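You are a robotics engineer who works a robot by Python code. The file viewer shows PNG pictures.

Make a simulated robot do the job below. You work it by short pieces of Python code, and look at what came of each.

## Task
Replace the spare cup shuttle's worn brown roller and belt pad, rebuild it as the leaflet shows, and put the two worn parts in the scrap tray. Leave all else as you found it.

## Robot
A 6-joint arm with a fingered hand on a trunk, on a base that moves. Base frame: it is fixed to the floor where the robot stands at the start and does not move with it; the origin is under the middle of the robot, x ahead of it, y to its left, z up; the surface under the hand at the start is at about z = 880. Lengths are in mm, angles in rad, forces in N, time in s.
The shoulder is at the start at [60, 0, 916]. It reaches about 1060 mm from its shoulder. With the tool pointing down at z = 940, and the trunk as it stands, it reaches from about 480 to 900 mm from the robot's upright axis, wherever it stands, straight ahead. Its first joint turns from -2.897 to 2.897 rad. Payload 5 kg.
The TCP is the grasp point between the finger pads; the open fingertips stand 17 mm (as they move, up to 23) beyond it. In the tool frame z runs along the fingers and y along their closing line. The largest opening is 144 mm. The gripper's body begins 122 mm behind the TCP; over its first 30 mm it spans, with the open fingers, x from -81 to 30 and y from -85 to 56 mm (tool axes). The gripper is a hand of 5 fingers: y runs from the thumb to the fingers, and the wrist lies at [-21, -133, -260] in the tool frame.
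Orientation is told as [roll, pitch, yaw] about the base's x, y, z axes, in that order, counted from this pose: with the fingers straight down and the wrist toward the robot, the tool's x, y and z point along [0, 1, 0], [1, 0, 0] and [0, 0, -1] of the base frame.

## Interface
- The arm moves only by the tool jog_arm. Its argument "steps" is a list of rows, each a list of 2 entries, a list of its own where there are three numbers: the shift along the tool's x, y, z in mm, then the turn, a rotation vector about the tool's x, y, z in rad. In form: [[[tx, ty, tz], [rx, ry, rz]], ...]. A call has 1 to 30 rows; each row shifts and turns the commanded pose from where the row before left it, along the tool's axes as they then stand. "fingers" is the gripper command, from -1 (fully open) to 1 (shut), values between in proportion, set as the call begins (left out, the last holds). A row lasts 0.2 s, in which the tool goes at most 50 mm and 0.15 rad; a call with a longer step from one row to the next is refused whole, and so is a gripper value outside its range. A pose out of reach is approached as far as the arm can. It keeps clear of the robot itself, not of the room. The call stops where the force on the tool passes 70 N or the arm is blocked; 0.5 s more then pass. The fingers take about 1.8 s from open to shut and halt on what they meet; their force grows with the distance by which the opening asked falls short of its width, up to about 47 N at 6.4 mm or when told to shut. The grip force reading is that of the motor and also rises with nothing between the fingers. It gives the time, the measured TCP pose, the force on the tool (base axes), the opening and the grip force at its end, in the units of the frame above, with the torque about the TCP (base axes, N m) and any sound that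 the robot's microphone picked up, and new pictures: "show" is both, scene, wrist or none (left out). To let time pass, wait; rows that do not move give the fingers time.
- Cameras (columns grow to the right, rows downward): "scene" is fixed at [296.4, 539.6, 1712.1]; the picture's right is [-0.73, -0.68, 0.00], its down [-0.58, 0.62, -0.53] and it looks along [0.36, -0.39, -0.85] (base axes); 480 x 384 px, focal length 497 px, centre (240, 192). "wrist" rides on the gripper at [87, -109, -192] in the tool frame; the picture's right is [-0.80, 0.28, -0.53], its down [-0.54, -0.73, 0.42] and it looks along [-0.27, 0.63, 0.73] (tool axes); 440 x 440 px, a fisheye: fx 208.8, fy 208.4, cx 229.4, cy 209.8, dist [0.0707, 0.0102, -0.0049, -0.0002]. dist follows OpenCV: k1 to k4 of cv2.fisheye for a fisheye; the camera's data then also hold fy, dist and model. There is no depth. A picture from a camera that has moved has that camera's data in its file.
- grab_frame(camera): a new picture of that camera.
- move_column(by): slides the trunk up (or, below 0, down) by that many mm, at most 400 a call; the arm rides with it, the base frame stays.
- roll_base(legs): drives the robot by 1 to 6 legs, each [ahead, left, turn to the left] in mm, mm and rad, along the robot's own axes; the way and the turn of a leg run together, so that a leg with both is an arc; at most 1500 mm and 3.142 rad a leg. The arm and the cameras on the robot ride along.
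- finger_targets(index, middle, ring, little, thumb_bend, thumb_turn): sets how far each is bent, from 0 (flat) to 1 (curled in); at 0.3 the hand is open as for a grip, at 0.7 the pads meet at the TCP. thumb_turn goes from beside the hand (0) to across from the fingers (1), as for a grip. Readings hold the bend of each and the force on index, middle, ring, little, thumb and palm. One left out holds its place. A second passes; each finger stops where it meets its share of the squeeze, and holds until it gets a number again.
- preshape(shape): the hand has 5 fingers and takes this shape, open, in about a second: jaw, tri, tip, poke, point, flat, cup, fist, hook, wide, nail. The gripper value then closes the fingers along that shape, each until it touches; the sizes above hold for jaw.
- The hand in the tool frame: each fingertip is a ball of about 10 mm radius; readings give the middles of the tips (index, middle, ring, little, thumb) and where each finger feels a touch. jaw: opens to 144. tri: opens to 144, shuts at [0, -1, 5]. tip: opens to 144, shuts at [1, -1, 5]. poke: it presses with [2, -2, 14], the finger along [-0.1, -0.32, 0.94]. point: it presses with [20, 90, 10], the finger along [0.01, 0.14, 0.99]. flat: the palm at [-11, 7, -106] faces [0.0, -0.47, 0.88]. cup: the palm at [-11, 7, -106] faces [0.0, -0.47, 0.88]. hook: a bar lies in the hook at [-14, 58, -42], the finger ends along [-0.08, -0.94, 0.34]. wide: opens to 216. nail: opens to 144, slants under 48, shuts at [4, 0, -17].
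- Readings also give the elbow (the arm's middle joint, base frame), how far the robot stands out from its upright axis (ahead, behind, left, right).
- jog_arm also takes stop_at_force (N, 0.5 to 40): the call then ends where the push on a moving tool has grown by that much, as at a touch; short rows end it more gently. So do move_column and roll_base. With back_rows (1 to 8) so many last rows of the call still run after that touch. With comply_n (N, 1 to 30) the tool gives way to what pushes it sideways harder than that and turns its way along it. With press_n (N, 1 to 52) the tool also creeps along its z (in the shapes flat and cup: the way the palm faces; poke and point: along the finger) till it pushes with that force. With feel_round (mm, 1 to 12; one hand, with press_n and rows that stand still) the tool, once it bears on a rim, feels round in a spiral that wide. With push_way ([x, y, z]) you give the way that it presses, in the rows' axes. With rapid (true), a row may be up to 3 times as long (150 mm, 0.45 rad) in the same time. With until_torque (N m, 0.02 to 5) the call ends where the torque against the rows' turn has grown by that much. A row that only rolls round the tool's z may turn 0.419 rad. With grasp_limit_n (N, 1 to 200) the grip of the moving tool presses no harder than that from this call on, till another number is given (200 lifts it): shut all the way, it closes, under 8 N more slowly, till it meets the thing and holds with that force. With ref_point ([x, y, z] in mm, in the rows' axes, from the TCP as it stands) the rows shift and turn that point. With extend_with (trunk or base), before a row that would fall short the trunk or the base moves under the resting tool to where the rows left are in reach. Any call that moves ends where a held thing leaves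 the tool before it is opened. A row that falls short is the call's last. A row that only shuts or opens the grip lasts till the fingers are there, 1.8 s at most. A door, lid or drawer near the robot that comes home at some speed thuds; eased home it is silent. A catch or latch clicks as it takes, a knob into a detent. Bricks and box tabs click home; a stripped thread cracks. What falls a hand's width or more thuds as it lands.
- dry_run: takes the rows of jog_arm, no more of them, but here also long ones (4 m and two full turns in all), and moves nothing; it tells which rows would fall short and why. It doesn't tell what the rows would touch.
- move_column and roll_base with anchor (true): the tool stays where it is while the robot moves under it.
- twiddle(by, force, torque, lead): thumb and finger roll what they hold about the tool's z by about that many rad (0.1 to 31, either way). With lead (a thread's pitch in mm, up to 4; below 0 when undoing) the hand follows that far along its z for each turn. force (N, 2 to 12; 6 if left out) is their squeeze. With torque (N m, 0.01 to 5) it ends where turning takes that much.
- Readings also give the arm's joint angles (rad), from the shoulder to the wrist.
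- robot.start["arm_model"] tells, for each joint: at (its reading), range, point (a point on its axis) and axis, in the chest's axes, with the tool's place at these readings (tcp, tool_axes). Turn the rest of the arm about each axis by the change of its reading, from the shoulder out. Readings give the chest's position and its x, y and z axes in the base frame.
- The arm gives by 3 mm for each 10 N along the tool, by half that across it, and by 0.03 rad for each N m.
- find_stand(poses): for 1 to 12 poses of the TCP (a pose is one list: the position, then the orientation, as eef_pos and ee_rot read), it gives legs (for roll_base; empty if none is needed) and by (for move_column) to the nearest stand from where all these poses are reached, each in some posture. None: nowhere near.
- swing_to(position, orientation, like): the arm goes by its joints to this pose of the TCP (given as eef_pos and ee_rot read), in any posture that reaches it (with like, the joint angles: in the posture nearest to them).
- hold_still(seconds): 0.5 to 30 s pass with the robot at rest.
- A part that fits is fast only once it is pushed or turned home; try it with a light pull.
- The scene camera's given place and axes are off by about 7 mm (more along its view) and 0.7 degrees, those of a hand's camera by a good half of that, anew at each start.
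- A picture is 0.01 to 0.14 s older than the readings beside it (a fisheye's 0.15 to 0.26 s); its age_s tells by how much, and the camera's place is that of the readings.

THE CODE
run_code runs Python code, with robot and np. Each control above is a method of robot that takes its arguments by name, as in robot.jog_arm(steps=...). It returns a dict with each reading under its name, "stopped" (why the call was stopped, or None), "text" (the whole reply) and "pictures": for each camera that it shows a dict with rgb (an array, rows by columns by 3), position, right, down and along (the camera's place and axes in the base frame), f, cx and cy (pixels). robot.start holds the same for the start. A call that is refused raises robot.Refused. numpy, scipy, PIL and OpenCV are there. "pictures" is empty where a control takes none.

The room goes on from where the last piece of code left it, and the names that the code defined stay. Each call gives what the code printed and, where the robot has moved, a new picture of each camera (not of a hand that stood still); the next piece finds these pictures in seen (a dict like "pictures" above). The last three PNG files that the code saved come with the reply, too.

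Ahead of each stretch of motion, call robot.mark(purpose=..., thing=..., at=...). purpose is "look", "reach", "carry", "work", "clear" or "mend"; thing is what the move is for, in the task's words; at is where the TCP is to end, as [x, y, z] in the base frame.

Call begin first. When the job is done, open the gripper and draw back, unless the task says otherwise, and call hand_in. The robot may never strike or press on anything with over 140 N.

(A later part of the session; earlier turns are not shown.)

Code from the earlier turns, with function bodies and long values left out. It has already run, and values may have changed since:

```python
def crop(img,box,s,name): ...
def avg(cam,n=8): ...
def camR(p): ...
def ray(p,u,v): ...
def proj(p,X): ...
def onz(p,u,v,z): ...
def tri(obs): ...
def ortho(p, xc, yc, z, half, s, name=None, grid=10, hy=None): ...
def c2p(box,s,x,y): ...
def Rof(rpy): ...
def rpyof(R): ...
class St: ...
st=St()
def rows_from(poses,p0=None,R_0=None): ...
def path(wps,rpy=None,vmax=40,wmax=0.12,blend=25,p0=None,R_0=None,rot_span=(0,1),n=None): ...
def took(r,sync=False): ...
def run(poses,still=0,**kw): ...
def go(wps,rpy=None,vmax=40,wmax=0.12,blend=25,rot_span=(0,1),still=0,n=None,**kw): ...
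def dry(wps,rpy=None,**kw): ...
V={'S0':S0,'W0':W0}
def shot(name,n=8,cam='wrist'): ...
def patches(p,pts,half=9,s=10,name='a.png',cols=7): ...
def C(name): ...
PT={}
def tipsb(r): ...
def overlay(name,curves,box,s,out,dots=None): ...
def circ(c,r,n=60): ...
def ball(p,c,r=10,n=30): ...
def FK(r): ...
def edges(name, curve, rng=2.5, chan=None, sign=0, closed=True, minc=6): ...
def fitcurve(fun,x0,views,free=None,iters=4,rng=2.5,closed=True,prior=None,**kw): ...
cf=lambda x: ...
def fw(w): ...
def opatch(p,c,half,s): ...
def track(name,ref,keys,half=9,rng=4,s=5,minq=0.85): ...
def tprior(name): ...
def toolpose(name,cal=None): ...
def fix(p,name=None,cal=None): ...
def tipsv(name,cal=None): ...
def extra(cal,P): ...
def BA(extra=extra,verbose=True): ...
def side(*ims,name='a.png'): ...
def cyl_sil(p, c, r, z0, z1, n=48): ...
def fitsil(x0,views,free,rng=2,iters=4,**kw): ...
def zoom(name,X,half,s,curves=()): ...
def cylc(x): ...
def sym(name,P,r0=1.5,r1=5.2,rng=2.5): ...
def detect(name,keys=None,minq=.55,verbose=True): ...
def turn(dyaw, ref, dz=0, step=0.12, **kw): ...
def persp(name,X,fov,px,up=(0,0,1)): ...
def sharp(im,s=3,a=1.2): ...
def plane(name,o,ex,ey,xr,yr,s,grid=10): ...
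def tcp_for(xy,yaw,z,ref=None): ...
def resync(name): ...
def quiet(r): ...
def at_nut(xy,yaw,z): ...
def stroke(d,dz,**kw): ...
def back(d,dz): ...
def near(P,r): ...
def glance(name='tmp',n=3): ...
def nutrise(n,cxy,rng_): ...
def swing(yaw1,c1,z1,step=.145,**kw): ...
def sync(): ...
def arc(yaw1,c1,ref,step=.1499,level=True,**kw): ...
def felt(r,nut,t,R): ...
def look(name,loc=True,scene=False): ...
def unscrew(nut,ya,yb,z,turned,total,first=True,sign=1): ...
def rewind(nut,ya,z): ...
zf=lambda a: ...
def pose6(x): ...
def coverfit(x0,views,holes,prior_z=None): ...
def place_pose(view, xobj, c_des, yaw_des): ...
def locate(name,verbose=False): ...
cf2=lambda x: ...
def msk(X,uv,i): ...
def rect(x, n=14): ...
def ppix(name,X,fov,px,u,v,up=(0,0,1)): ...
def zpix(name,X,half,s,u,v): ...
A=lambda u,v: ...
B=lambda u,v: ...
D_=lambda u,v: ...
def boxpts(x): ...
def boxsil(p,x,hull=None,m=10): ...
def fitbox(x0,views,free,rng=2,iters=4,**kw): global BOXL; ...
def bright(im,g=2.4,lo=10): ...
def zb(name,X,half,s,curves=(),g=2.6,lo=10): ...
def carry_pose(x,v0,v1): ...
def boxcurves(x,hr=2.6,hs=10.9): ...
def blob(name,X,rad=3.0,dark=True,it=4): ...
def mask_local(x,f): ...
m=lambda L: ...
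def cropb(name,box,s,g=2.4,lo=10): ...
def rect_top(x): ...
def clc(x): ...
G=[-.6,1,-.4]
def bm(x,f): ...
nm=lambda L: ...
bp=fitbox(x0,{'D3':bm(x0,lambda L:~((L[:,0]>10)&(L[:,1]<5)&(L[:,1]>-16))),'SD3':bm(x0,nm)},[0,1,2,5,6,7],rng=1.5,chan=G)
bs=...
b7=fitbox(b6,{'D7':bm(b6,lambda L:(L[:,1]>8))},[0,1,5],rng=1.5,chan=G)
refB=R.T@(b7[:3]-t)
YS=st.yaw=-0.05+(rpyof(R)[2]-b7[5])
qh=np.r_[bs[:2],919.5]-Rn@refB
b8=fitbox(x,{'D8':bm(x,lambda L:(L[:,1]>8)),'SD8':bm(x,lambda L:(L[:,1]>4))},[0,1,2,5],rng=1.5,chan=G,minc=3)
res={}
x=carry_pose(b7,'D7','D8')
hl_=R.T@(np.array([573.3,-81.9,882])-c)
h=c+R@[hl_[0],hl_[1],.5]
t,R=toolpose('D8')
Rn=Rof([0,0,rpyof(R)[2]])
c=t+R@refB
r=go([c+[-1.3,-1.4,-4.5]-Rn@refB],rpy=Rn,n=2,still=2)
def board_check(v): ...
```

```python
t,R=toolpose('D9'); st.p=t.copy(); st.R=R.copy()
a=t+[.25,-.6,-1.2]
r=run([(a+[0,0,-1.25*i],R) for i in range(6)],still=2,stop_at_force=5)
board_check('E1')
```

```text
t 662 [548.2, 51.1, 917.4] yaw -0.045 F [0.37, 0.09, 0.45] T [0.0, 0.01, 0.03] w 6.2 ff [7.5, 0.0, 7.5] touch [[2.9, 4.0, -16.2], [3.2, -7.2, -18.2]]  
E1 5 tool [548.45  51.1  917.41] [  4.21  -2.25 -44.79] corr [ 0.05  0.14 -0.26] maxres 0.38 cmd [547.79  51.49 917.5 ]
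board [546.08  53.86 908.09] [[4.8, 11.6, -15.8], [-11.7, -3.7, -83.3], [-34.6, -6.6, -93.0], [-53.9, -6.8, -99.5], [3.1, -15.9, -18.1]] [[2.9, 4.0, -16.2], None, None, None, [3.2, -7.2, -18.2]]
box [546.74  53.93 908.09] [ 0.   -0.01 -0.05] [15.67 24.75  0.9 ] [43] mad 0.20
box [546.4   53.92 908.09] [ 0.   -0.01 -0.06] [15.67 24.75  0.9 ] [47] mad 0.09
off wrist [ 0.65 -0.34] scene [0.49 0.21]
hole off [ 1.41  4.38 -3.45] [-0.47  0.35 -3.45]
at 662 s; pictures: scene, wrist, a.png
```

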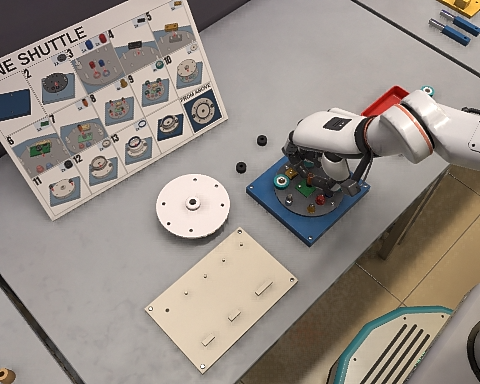

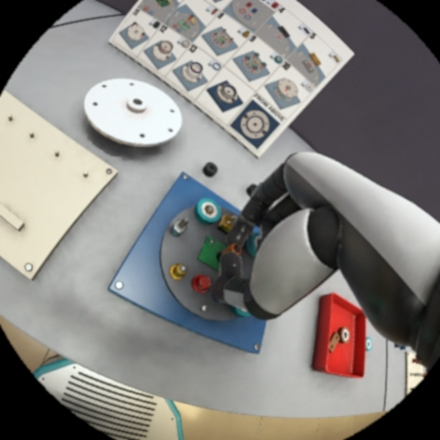

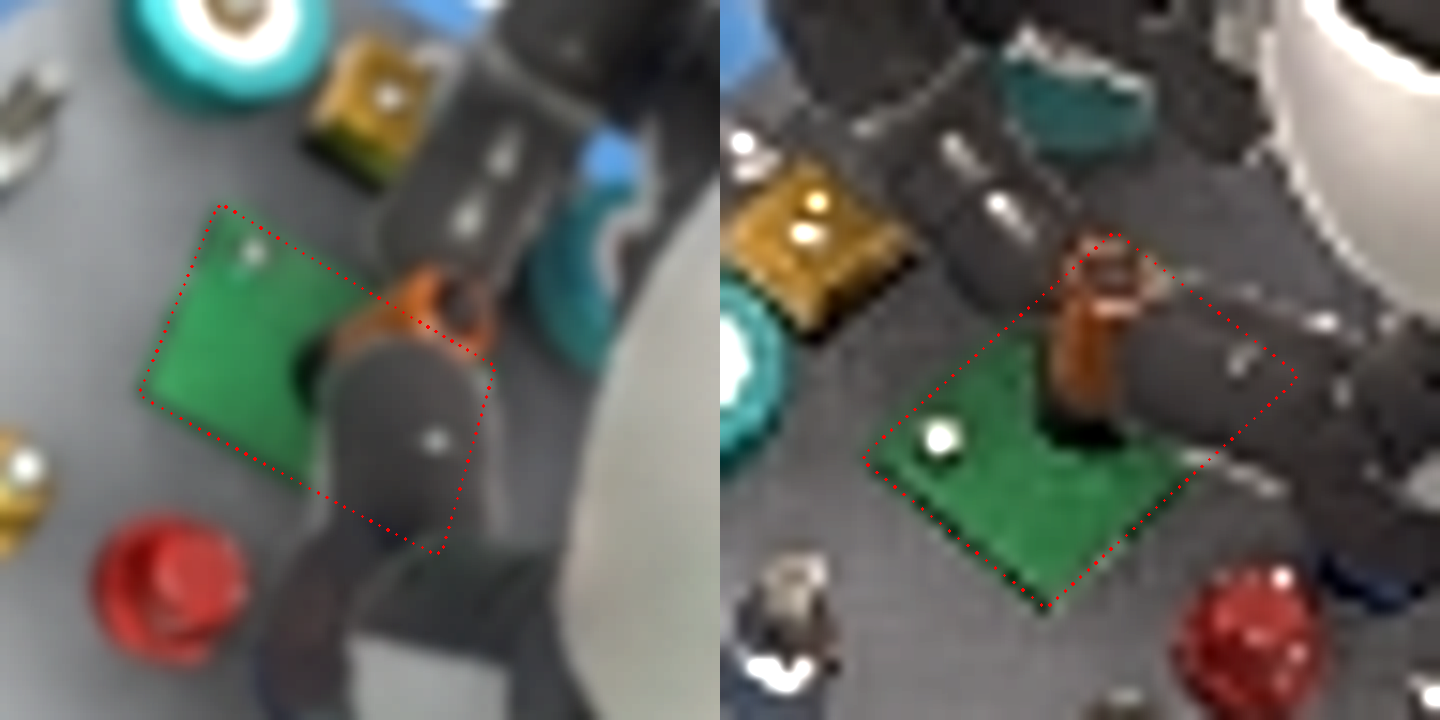

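```python
t,R=toolpose('E1'); st.p=t.copy(); st.R=R.copy()
robot.mark(purpose='work',thing='board with plunger',at=list(map(float,t-[0,0,1.5])))
r=run([(t+[0,0,-1.0*i],R) for i in (1,2,3)],still=2,stop_at_force=3)
board_check('E2')
```

```text
t 664 [548.0, 50.6, 916.3] yaw -0.045 F [0.76, 0.28, 2.92] T [-0.01, 0.01, 0.02] w 6.6 ff [8.4, 0.1, 8.0] touch [[3.8, 4.7, -16.0], [3.1, -8.2, -18.1]]  
E2 5 tool [547.98  50.67 916.46] [ -1.62   1.27 -44.76] corr [-0.03  0.09  0.1 ] maxres 0.41 cmd [548.45  51.1  914.41]
board [545.57  53.38 907.14] [[4.8, 11.6, -15.8], [-11.7, -3.7, -83.3], [-34.6, -6.6, -93.0], [-53.9, -6.8, -99.5], [3.1, -15.9, -18.1]] [[3.8, 4.7, -16.0], None, None, None, [3.1, -8.2, -18.1]]
box [546.56  53.53 907.14] [-0.   -0.   -0.07] [15.67 24.75  0.9 ] [43] mad 0.19
box [546.21  52.97 907.14] [-0.   -0.   -0.07] [15.67 24.75  0.9 ] [47] mad 0.10
off wrist [ 0.47 -0.73] scene [ 0.3  -0.74]
hole off [-0.13  3.24 -4.54] [ 0.28 -0.2  -4.54]
at 664 s; pictures: scene, wrist, a.png
```

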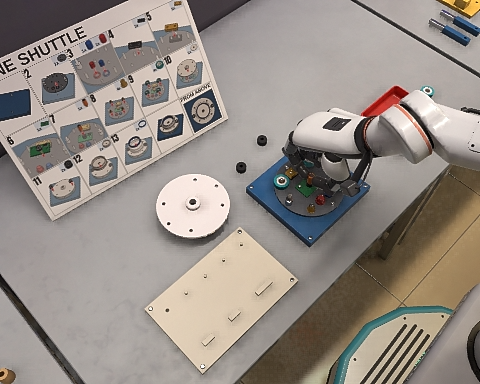

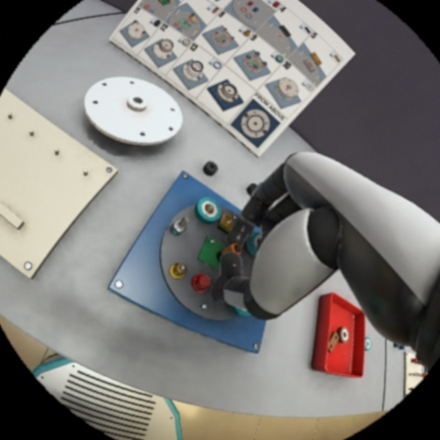

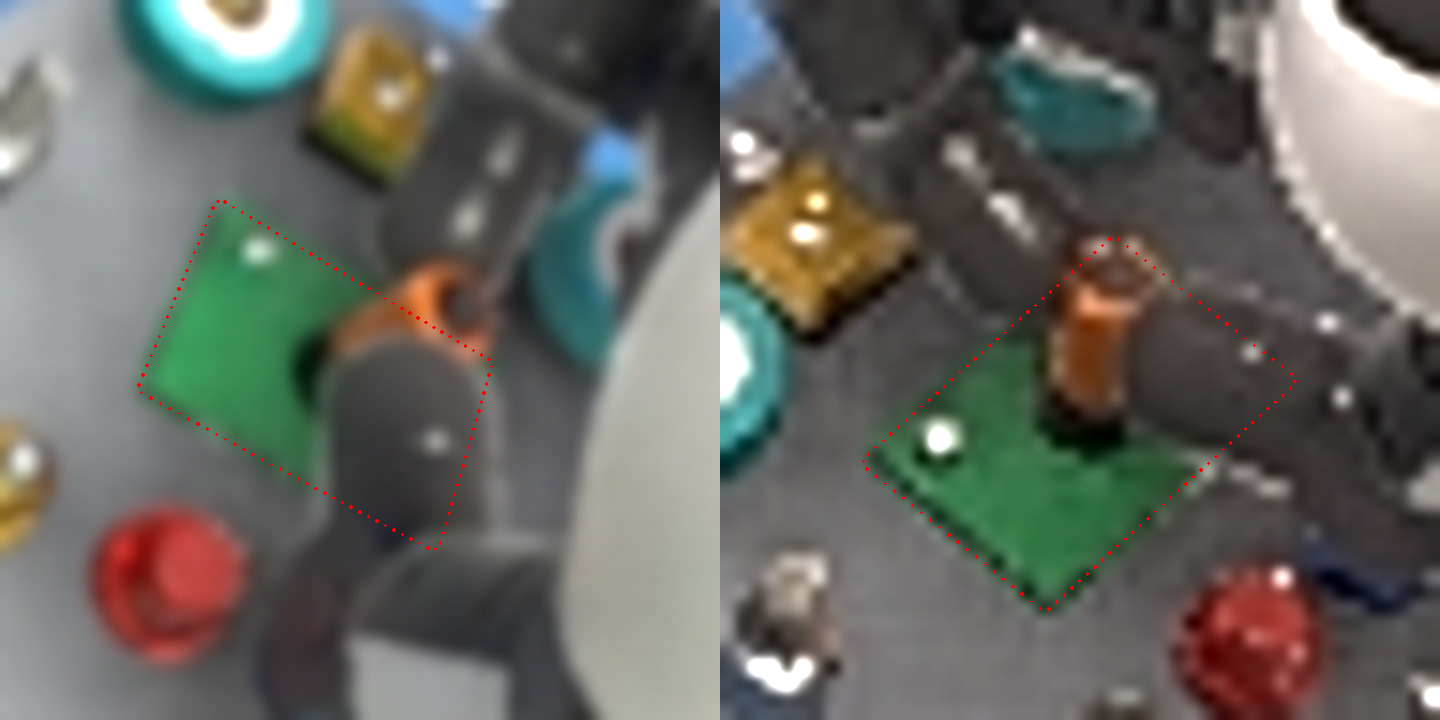

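```python
REF2=np.array([3.2,-.6,0]); t,R=toolpose('E2'); st.p=t.copy(); st.R=R.copy()
robot.mark(purpose='clear',thing='board with plunger',at=list(map(float,t+[0,0,40])))
r=run([(t+[0,0,1.5],R)],still=1,fingers=fw(24))
NR=np.array([513.35,-341.6]); YR=-.12
q=tcp_for(NR,YR,890,ref=REF2)
robot.mark(purpose='reach',thing='new teal roller',at=list(map(float,tcp_for(NR,YR,874,ref=REF2))))
r=go([np.r_[st.p[:2],960],np.r_[q[:2],955],q],rpy=[0,0,YR],vmax=40,blend=22,rot_span=(.2,.8),still=2,fingers=fw(43))
look('E3',scene=True); t,R=toolpose('E3'); print('pinch',t+R@REF2, r['fingertips'],r.get('touch'))
side(zb('E3',np.r_[NR,885],50,8,cylc([NR[0],NR[1],15,880,890]),g=1.2,lo=0),zb('SE3',np.r_[546,53,915],42,9.5,g=1.3,lo=0))
```

```text
t 664 [547.3, 49.7, 915.8] yaw -0.046 F [0.1, -0.2, 0.3] T [0.02, 0.05, -0.02] w 12.4 ff [0.0, 0.1, 0.0] touch []  
t 668 [513.7, -346.2, 887.0] yaw -0.122 F [-0.03, -0.27, -0.49] T [-0.01, -0.01, 0.01] w 43.2 ff [0.0, 0.0, 0.0] touch []  
E3 1 tool [ 513.54 -346.21  886.22] [   3.38    1.46 -122.37] corr [-0.15  0.11 -0.04] maxres 0.04 cmd [ 513.56 -344.85  890.  ]
pinch [ 513.34 -342.96  886.23] [[3.1, 32.6, -16.4], [-12.4, -5.8, -67.5], [-34.6, -9.2, -78.3], [-51.8, -12.5, -88.2], [2.1, -33.0, -17.4]] None
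at 668 s; pictures: scene, wrist, a.png
```

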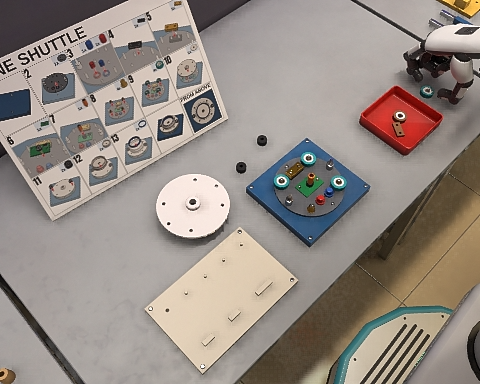

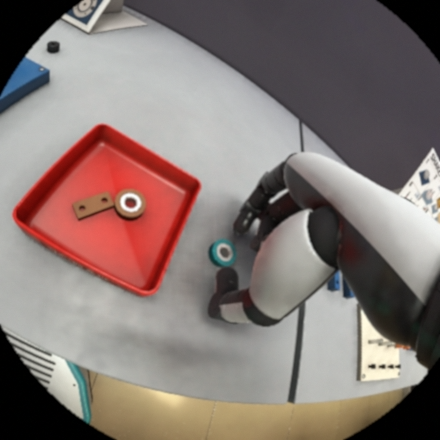

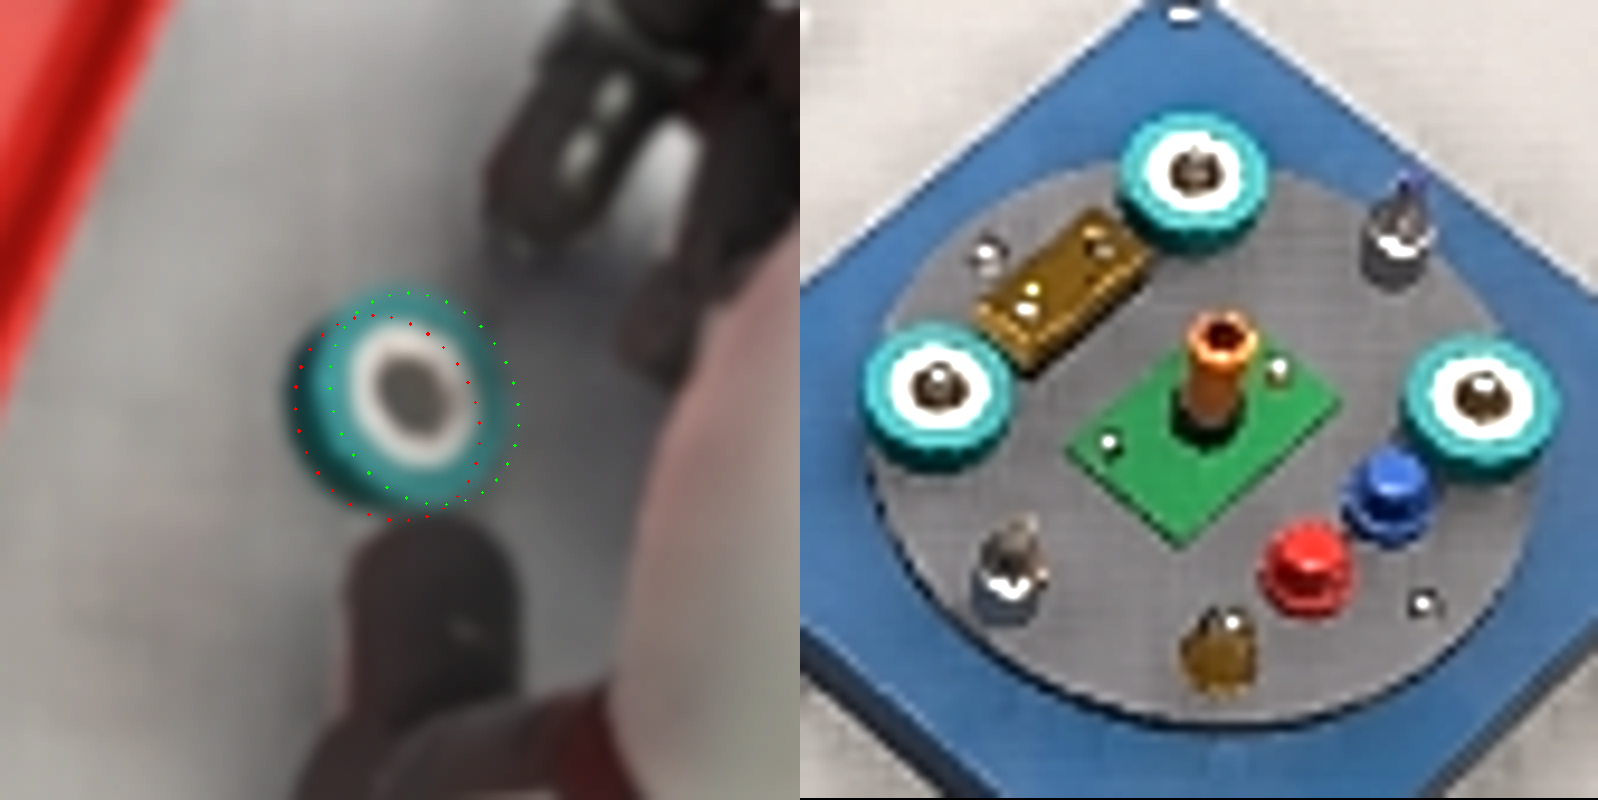

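```python
T_=[-1,.5,.5]
ro=fitsil([NR[0],NR[1],15,880,890],['E3'],[0,1,2],chan=T_)
s=sym('E3',np.r_[ro[:2],890],3,11); print(s)
t,R=toolpose('E3'); st.p=t.copy(); st.R=R.copy()
r=go([tcp_for(ro[:2]+[.2,-.3],YR,876.,ref=REF2)],rpy=[0,0,YR],n=3)
r=run([],still=3,press_n=2)
look('E4',scene=True); t,R=toolpose('E4'); print('pinch',t+R@REF2, r['fingertips'],r.get('touch'))
ro4=fitsil(ro,['E4'],[0,1],chan=T_); s=sym('E4',np.r_[ro4[:2],890],3,11); print(s)
side(zb('E4',np.r_[NR,885],50,8,cylc(ro4),g=1.2,lo=0),zb('SE4',np.r_[NR,885],25,16,cylc(ro4),g=1.2,lo=0))
```

```text
sil [ 513.91 -340.35   14.35  880.    890.  ] [41] mad 0.20
((np.float64(224.19868975523636), np.float64(251.97865997051383)), np.float64(0.9253360629081726), array([-1.2,  0.8]))
t 669 [514.4, -343.2, 876.4] yaw -0.122 F [-0.2, 0.5, 0.3] T [0.0, -0.03, 0.01] w 43.2 ff [0.1, 0.0, 0.0] touch []  
t 670 [514.5, -342.6, 874.3] yaw -0.122 F [-0.12, 0.06, 0.26] T [0.01, -0.02, -0.02] w 43.0 ff [1.9, 0.0, 0.0] touch [[7.9, 26.6, -5.8]]  
E4 1 tool [ 514.15 -342.51  874.17] [   3.55   -0.82 -121.87] corr [-0.46  0.28 -0.2 ] maxres 0.11 cmd [ 514.5 -342.6  874.3]
pinch [ 513.94 -339.26  874.19] [[3.1, 32.6, -16.4], [-12.4, -5.8, -67.5], [-34.6, -9.2, -78.3], [-51.8, -12.5, -88.2], [2.1, -33.0, -17.4]] [[7.9, 26.6, -5.8], None, None, None, None]
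sil [ 514.22 -340.     14.35  880.    890.  ] [34] mad 0.19
((np.float64(232.45324273271282), np.float64(249.93621437940527)), np.float64(0.8955198526382446), array([-1.08,  1.21]))
at 670 s; pictures: scene, wrist, a.png
```

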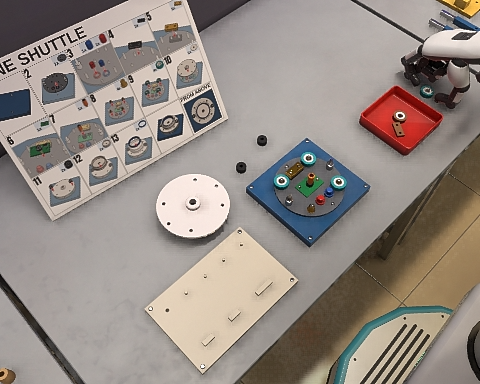

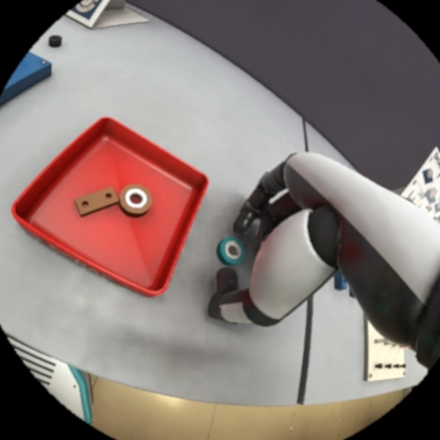

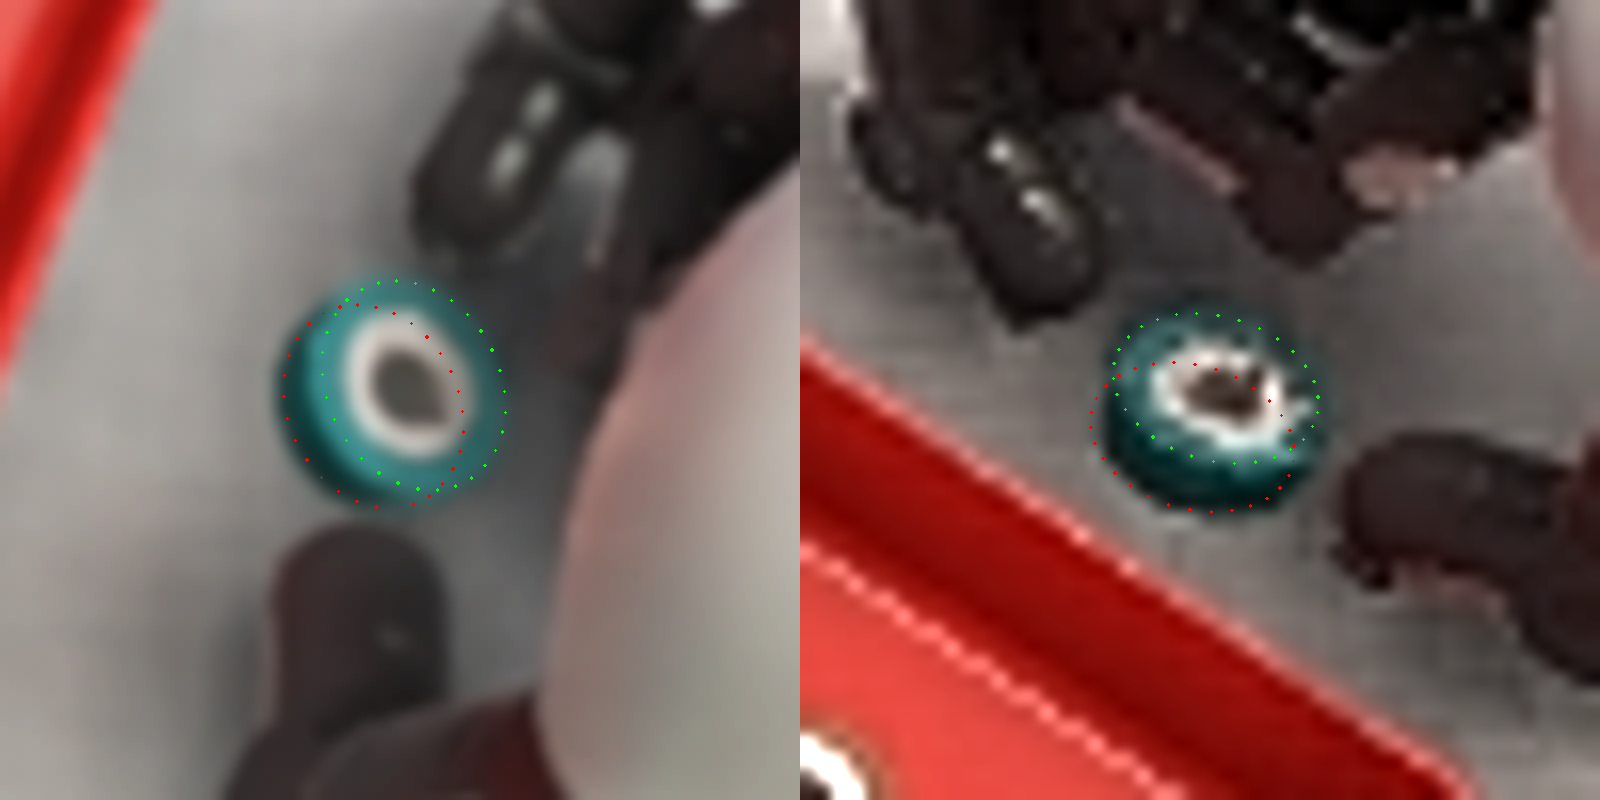

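```python
r=run([],still=3,fingers=1,grasp_limit_n=7,press_n=3)
look('E5',scene=True); t,R=toolpose('E5'); print('pinch',t+R@REF2, r['fingertips'],r.get('touch'))
s=sym('E5',np.r_[ro4[:2],888.3],3,9); print(s)
print(V['Y4']['r']['fingertips'],V['Y4']['r'].get('touch'),V['Y4']['r']['gripper_width'],toolpose('Y3')[0],toolpose('Y4')[0])
t4,R4=toolpose('Y4')
side(zb('E5',t+R@[3,0,-12],45,8,g=1.3,lo=0),zb('Y4',t4+R4@[3,0,-12],45,8,g=1.3,lo=0))
side(sharp(persp('E2',[509.8,95.3,915],.25,600),5,.8),sharp(persp('D7',[509.8,95.3,915],.2,600),5,.8),sharp(persp('D7',[505.3,17.5,915],.25,600),5,.8),name='b.png')
```

```text
t 672 [514.0, -342.2, 873.8] yaw -0.122 F [0.39, -0.48, 2.54] T [0.01, -0.01, -0.02] w 24.7 ff [7.5, 0.1, 5.4] touch [[5.0, 14.0, -14.2], [3.9, -15.7, -17.0]]  
E5 1 tool [ 513.94 -342.66  873.35] [   3.22   -0.83 -122.59] corr [-0.17 -0.25 -0.53] maxres 0.14 cmd [ 514.  -342.2  873.8]
pinch [ 513.74 -339.41  873.36] [[4.3, 21.4, -16.3], [-12.1, -5.9, -80.2], [-35.0, -8.6, -90.7], [-50.9, -8.8, -98.2], [3.2, -25.7, -17.5]] [[5.0, 14.0, -14.2], None, None, None, [3.9, -15.7, -17.0]]
((np.float64(232.32366100246875), np.float64(249.40612903185684)), np.float64(0.888092041015625), array([-0.29,  0.86]))
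[[4.0, 20.0, -16.8], [-11.9, -3.3, -82.9], [-36.2, -7.7, -92.7], [-51.5, -7.2, -99.9], [3.0, -24.3, -17.1]] [[4.4, 12.6, -16.9], None, None, None, [1.7, -15.4, -17.7]] 23.1 [509.94  91.71 902.22] [510.01  91.34 924.14]
at 672 s; pictures: scene, wrist, a.png, b.png
```

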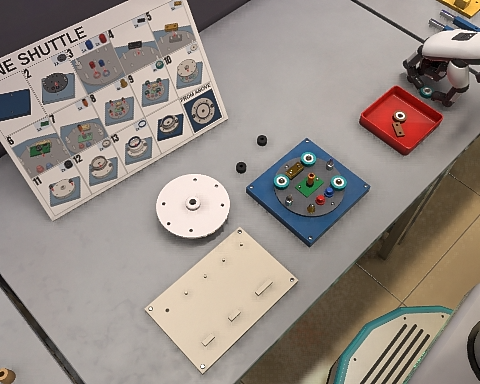

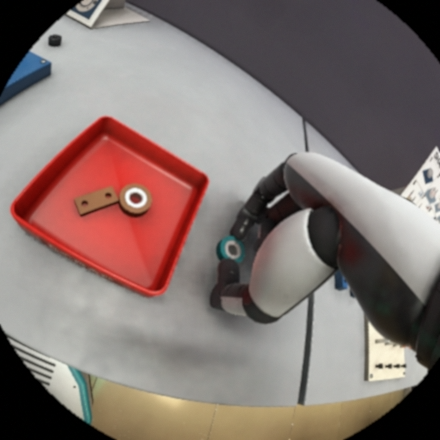

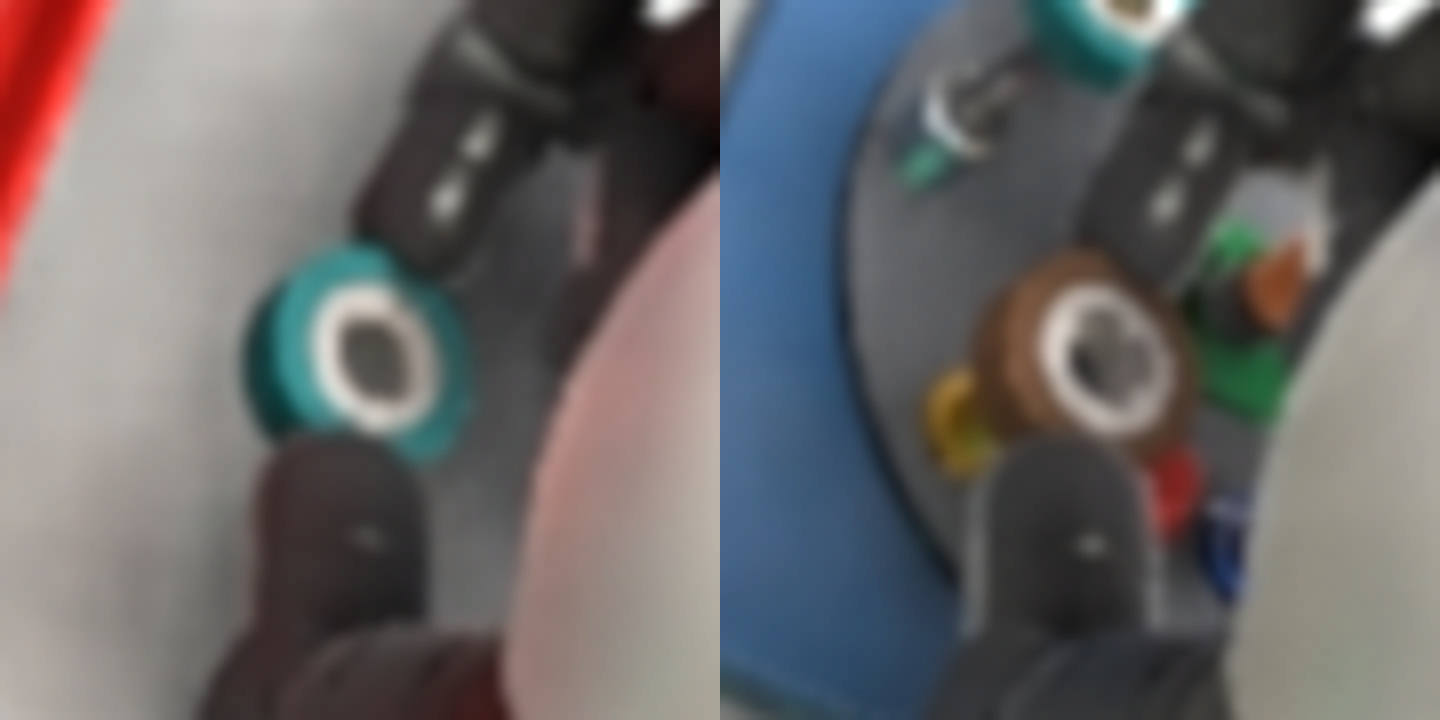

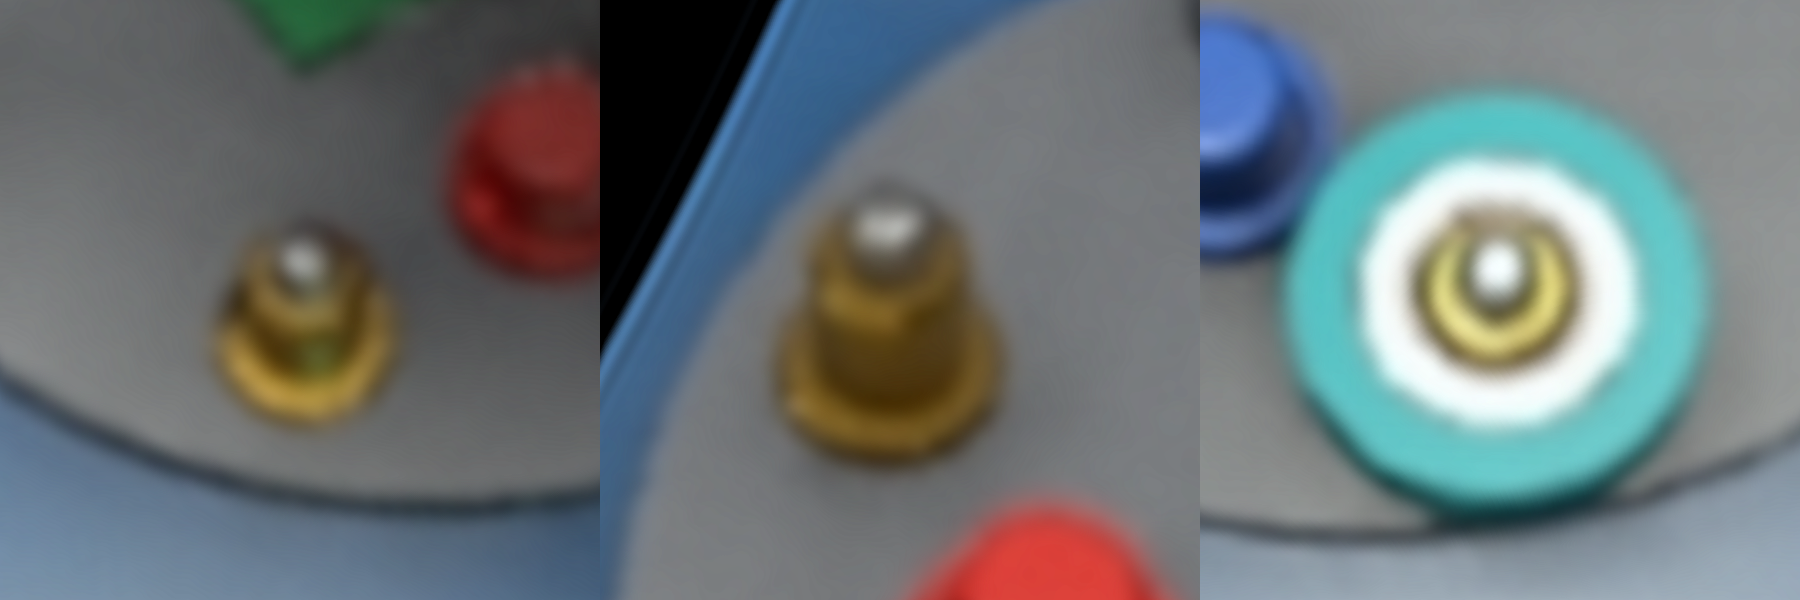

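```python
t,R=toolpose('E5'); st.p=t.copy(); st.R=R.copy()
REFR=np.array([3.9,-.8,0]); AX=np.array([509.8,95.2]); YR=-.12
qh=tcp_for(AX,YR,924.5,ref=REFR)
robot.mark(purpose='carry',thing='new teal roller',at=list(map(float,tcp_for(AX,YR,903.5,ref=REFR))))
ps=[(st.p+[0,0,8*i],st.R) for i in (1,2)]
ps+=path([np.r_[st.p[:2],962],np.r_[qh[:2],962],qh],rpy=[0,0,YR],vmax=40,blend=28,p0=ps[-1][0])
r=run(ps,still=2)
def roller_check(v):
    look(v,scene=True); t,R=toolpose(v); c=t+R@(REFR+[0,0,-16.4]); print('pinch',c, st.r['fingertips'],st.r.get('touch'))
    a=sym(v,c,5,11); b=sym('S'+v,c,5,11); print('wrist',c[:2]+a[2]-AX,a[1],'scene',c[:2]+b[2]-AX,b[1])
    cv=[circ(np.r_[AX,c[2]],15,40),circ(np.r_[AX,c[2]],9.5,30),circ(np.r_[AX,c[2]],5.5,20),np.r_[AX,926.]]
    side(zb(v,c,36,10,cv,g=1.3,lo=0),zb('S'+v,c,20,18,cv,g=1.3,lo=0)); return c,a,b
c,a,b=roller_check('E6')
```

```text
t 676 [507.6, 93.9, 921.7] yaw -0.115 F [0.16, 0.22, -0.41] T [0.0, -0.01, -0.02] w 24.5 ff [4.8, 0.0, 4.8] touch [[2.6, 14.1, -16.3], [4.3, -16.7, -15.8]]  
E6 7 tool [506.97  94.47 920.41] [  -0.96   -2.47 -116.94] corr [-0.51  0.47 -0.32] maxres 0.47 cmd [510.13  91.23 924.5 ]
pinch [506.59  98.45 936.8 ] [[4.3, 21.4, -16.3], [-12.4, -3.3, -84.5], [-35.4, -5.6, -93.9], [-51.8, -7.9, -100.1], [3.2, -25.7, -17.5]] [[2.6, 14.1, -16.3], None, None, None, [4.3, -16.7, -15.8]]
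wrist [-3.45  3.99] 0.8714959621429443 scene [-2.7  2.4] 0.6873995661735535
at 676 s; pictures: scene, wrist, a.png
```

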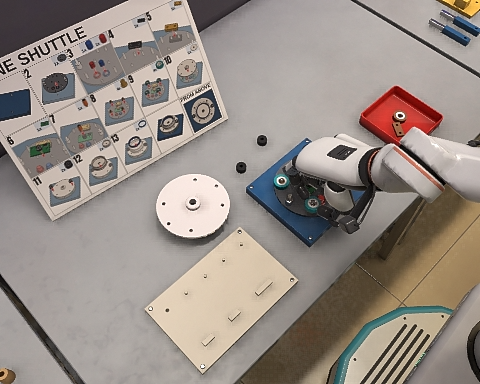

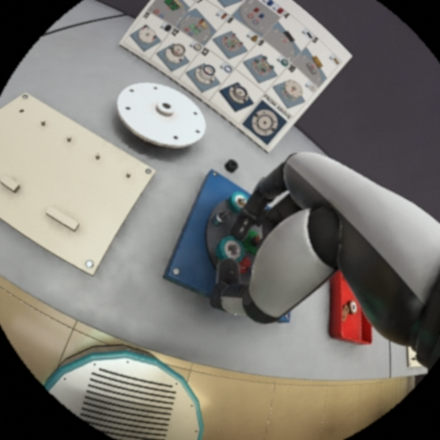

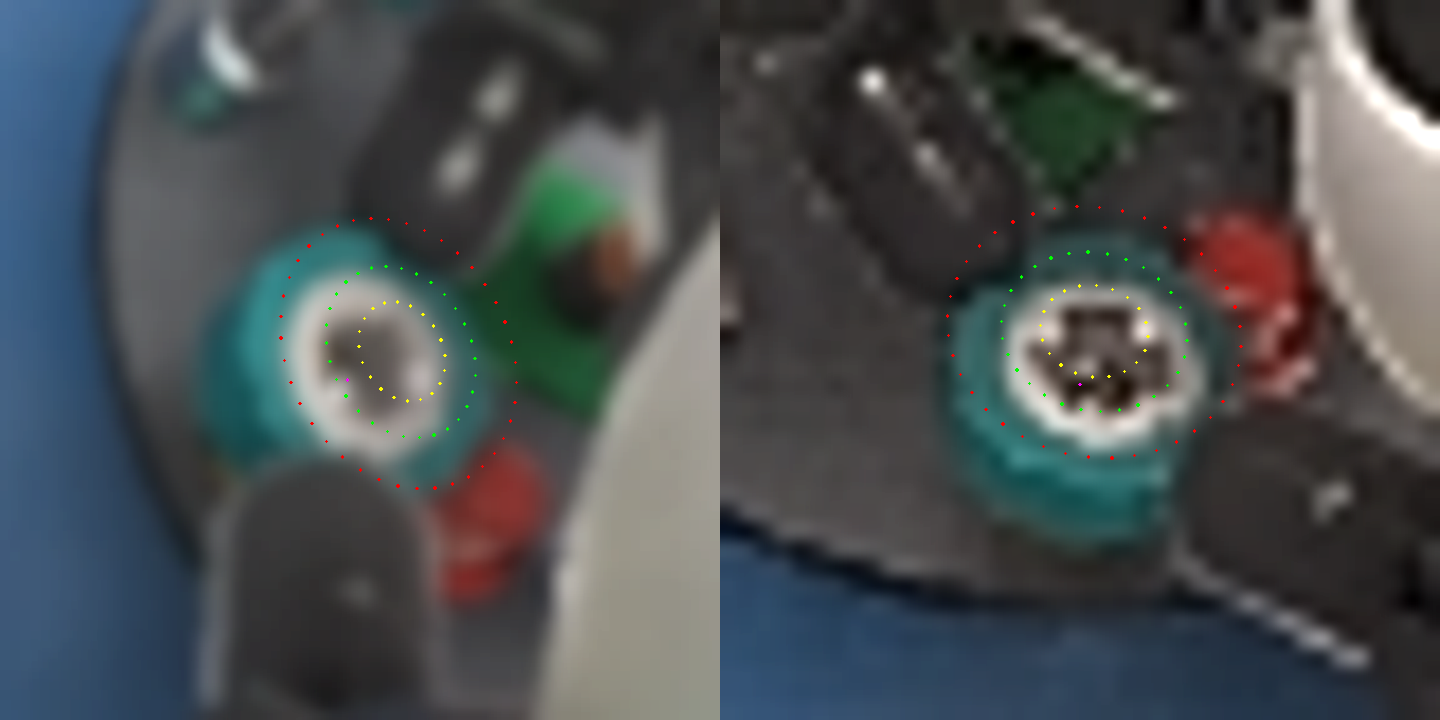

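```python
t,R=toolpose('E6'); st.p=t.copy(); st.R=R.copy()
r=go([t+[2.7,-2.9,0.]],rpy=[0,0,YR],n=2,still=2)
c,a,b=roller_check('E7')
```

```text
t 677 [509.5, 89.7, 921.9] yaw -0.115 F [-0.12, 0.24, -0.29] T [0.0, 0.03, -0.01] w 24.5 ff [4.9, 0.0, 4.8] touch [[3.2, 13.9, -15.8], [4.8, -16.3, -15.4]]  
E7 6 tool [510.17  89.16 921.55] [  -1.61   -2.64 -116.83] corr [ 0.25 -0.08  0.16] maxres 0.16 cmd [509.67  91.57 920.41]
pinch [509.79  93.16 937.94] [[4.3, 21.4, -16.3], [-12.4, -3.3, -84.5], [-35.4, -5.6, -93.9], [-51.8, -7.9, -100.1], [3.2, -25.7, -17.5]] [[3.2, 13.9, -15.8], None, None, None, [4.8, -16.3, -15.4]]
wrist [-0.33 -1.17] 0.860101044178009 scene [-0.32 -1.95] 0.7439982295036316
at 677 s; pictures: scene, wrist, a.png
```

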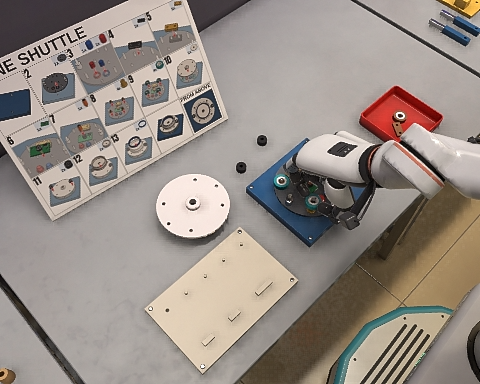

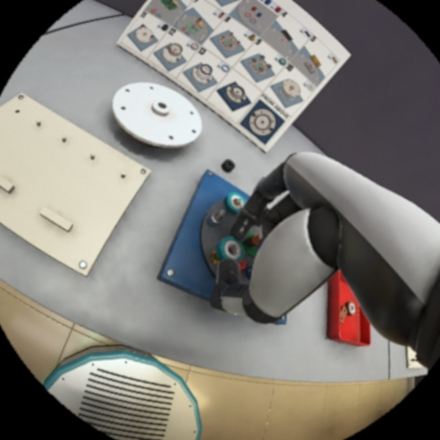

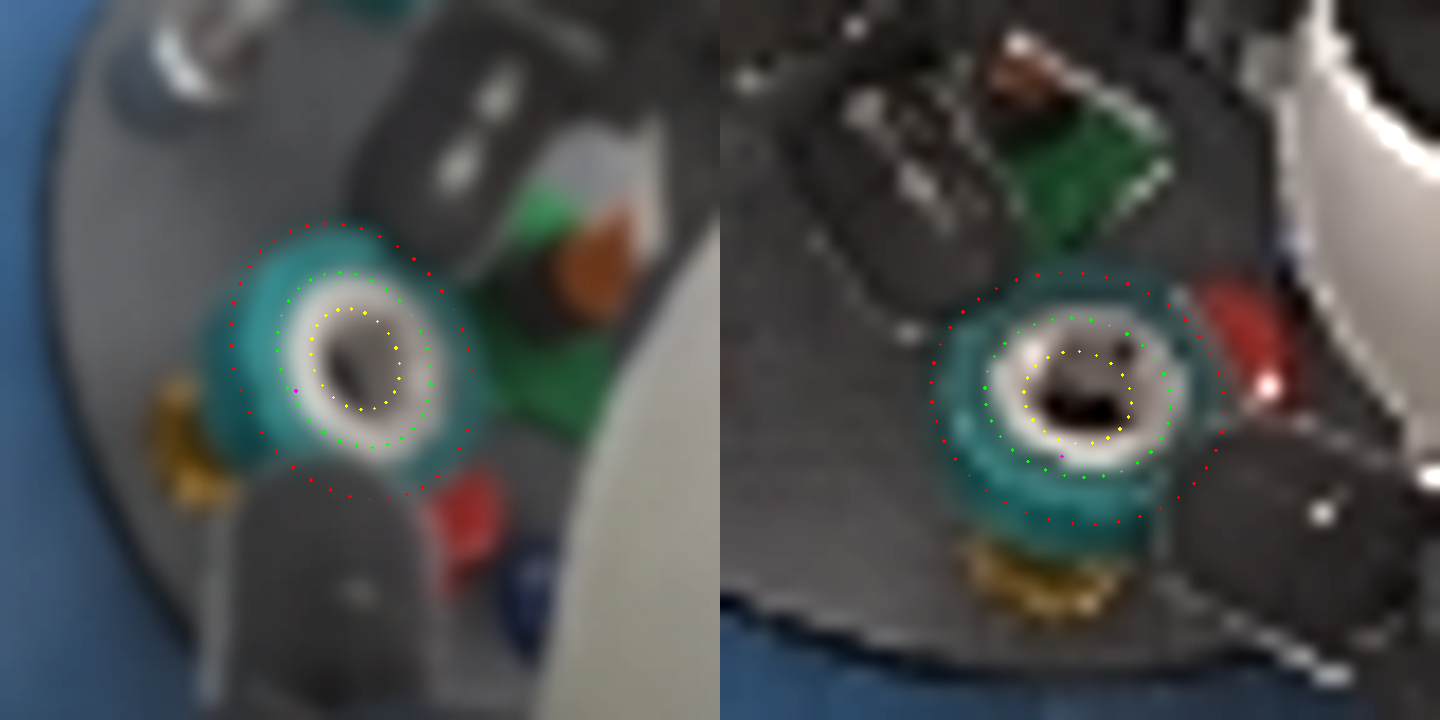

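```python
t,R=toolpose('E7'); st.p=t.copy(); st.R=R.copy()
r=go([t+[.2,1.2,-5.]],rpy=[0,0,YR],n=3,still=2)
c,a,b=roller_check('E8')
```

```text
t 678 [510.0, 89.0, 917.5] yaw -0.123 F [0.18, 0.15, -0.32] T [0.0, 0.0, 0.03] w 24.5 ff [4.9, 0.1, 4.8] touch [[2.6, 13.6, -15.9], [5.1, -16.0, -15.7]]  
E8 7 tool [509.75  89.42 917.91] [  -1.54   -2.4  -125.29] corr [0.23 0.24 0.27] maxres 0.20 cmd [510.37  90.36 916.55]
pinch [509.41  93.42 934.3 ] [[4.3, 21.4, -16.3], [-12.4, -3.3, -84.5], [-35.4, -5.6, -93.9], [-51.8, -7.9, -100.1], [3.2, -25.7, -17.5]] [[2.6, 13.6, -15.9], None, None, None, [5.1, -16.0, -15.7]]
wrist [-0.73 -0.93] 0.886563777923584 scene [-0.95 -1.03] 0.6577602624893188
at 678 s; pictures: scene, wrist, a.png
```

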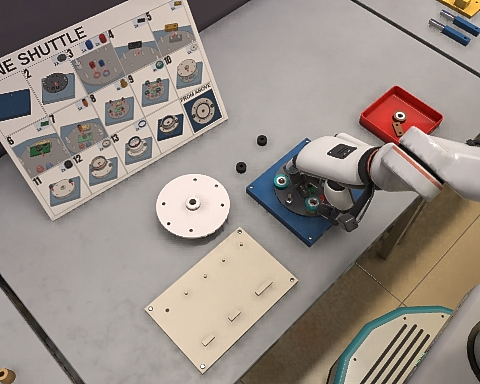

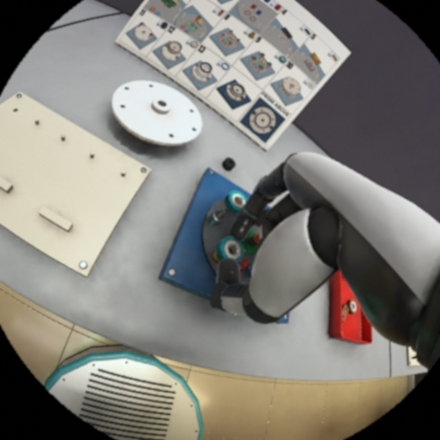

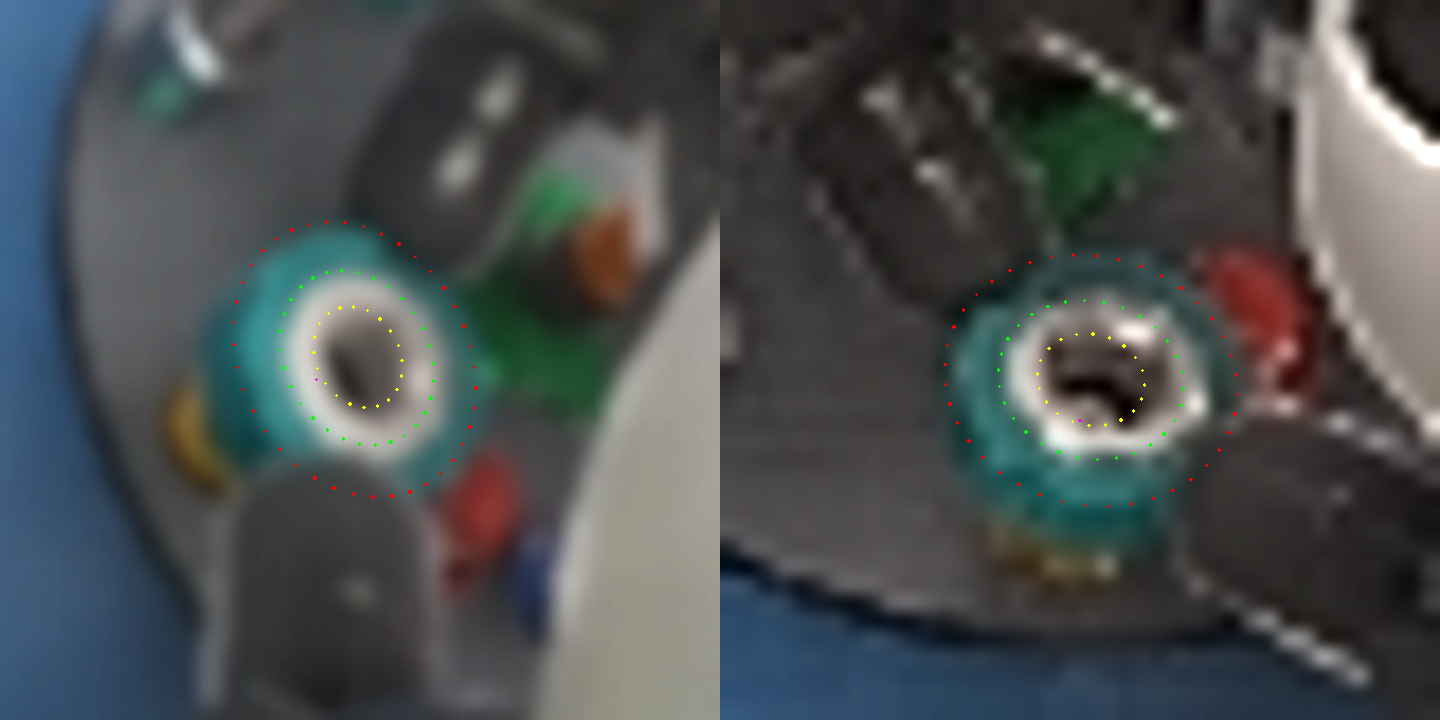

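```python
t,R=toolpose('E8'); st.p=t.copy(); st.R=R.copy()
a=t+[.7,1.2,-1.0]
r=run([(a+[0,0,-1.5*i],R) for i in range(6)],still=2,stop_at_force=4)
c,a,b=roller_check('E9')
```

```text
t 680 [511.8, 90.3, 907.2] yaw -0.123 F [0.16, -0.27, -0.03] T [0.01, 0.0, 0.02] w 23.8 ff [5.2, 0.0, 5.0] touch [[2.9, 13.5, -16.1], [4.5, -15.6, -16.1]]  
E9 7 tool [510.27  90.36 908.09] [  -1.47   -2.67 -124.8 ] corr [-0.8   0.09  0.35] maxres 0.39 cmd [510.45  90.62 909.41]
pinch [509.92  94.36 924.49] [[4.3, 21.4, -16.3], [-12.4, -3.3, -84.5], [-35.4, -5.6, -93.9], [-51.8, -7.9, -100.1], [4.3, -25.1, -17.6]] [[2.9, 13.5, -16.1], None, None, None, [4.5, -15.6, -16.1]]
wrist [-0.05 -0.2 ] 0.9144660830497742 scene [-0.38 -0.56] 0.8967589139938354
at 680 s; pictures: scene, wrist, a.png
```

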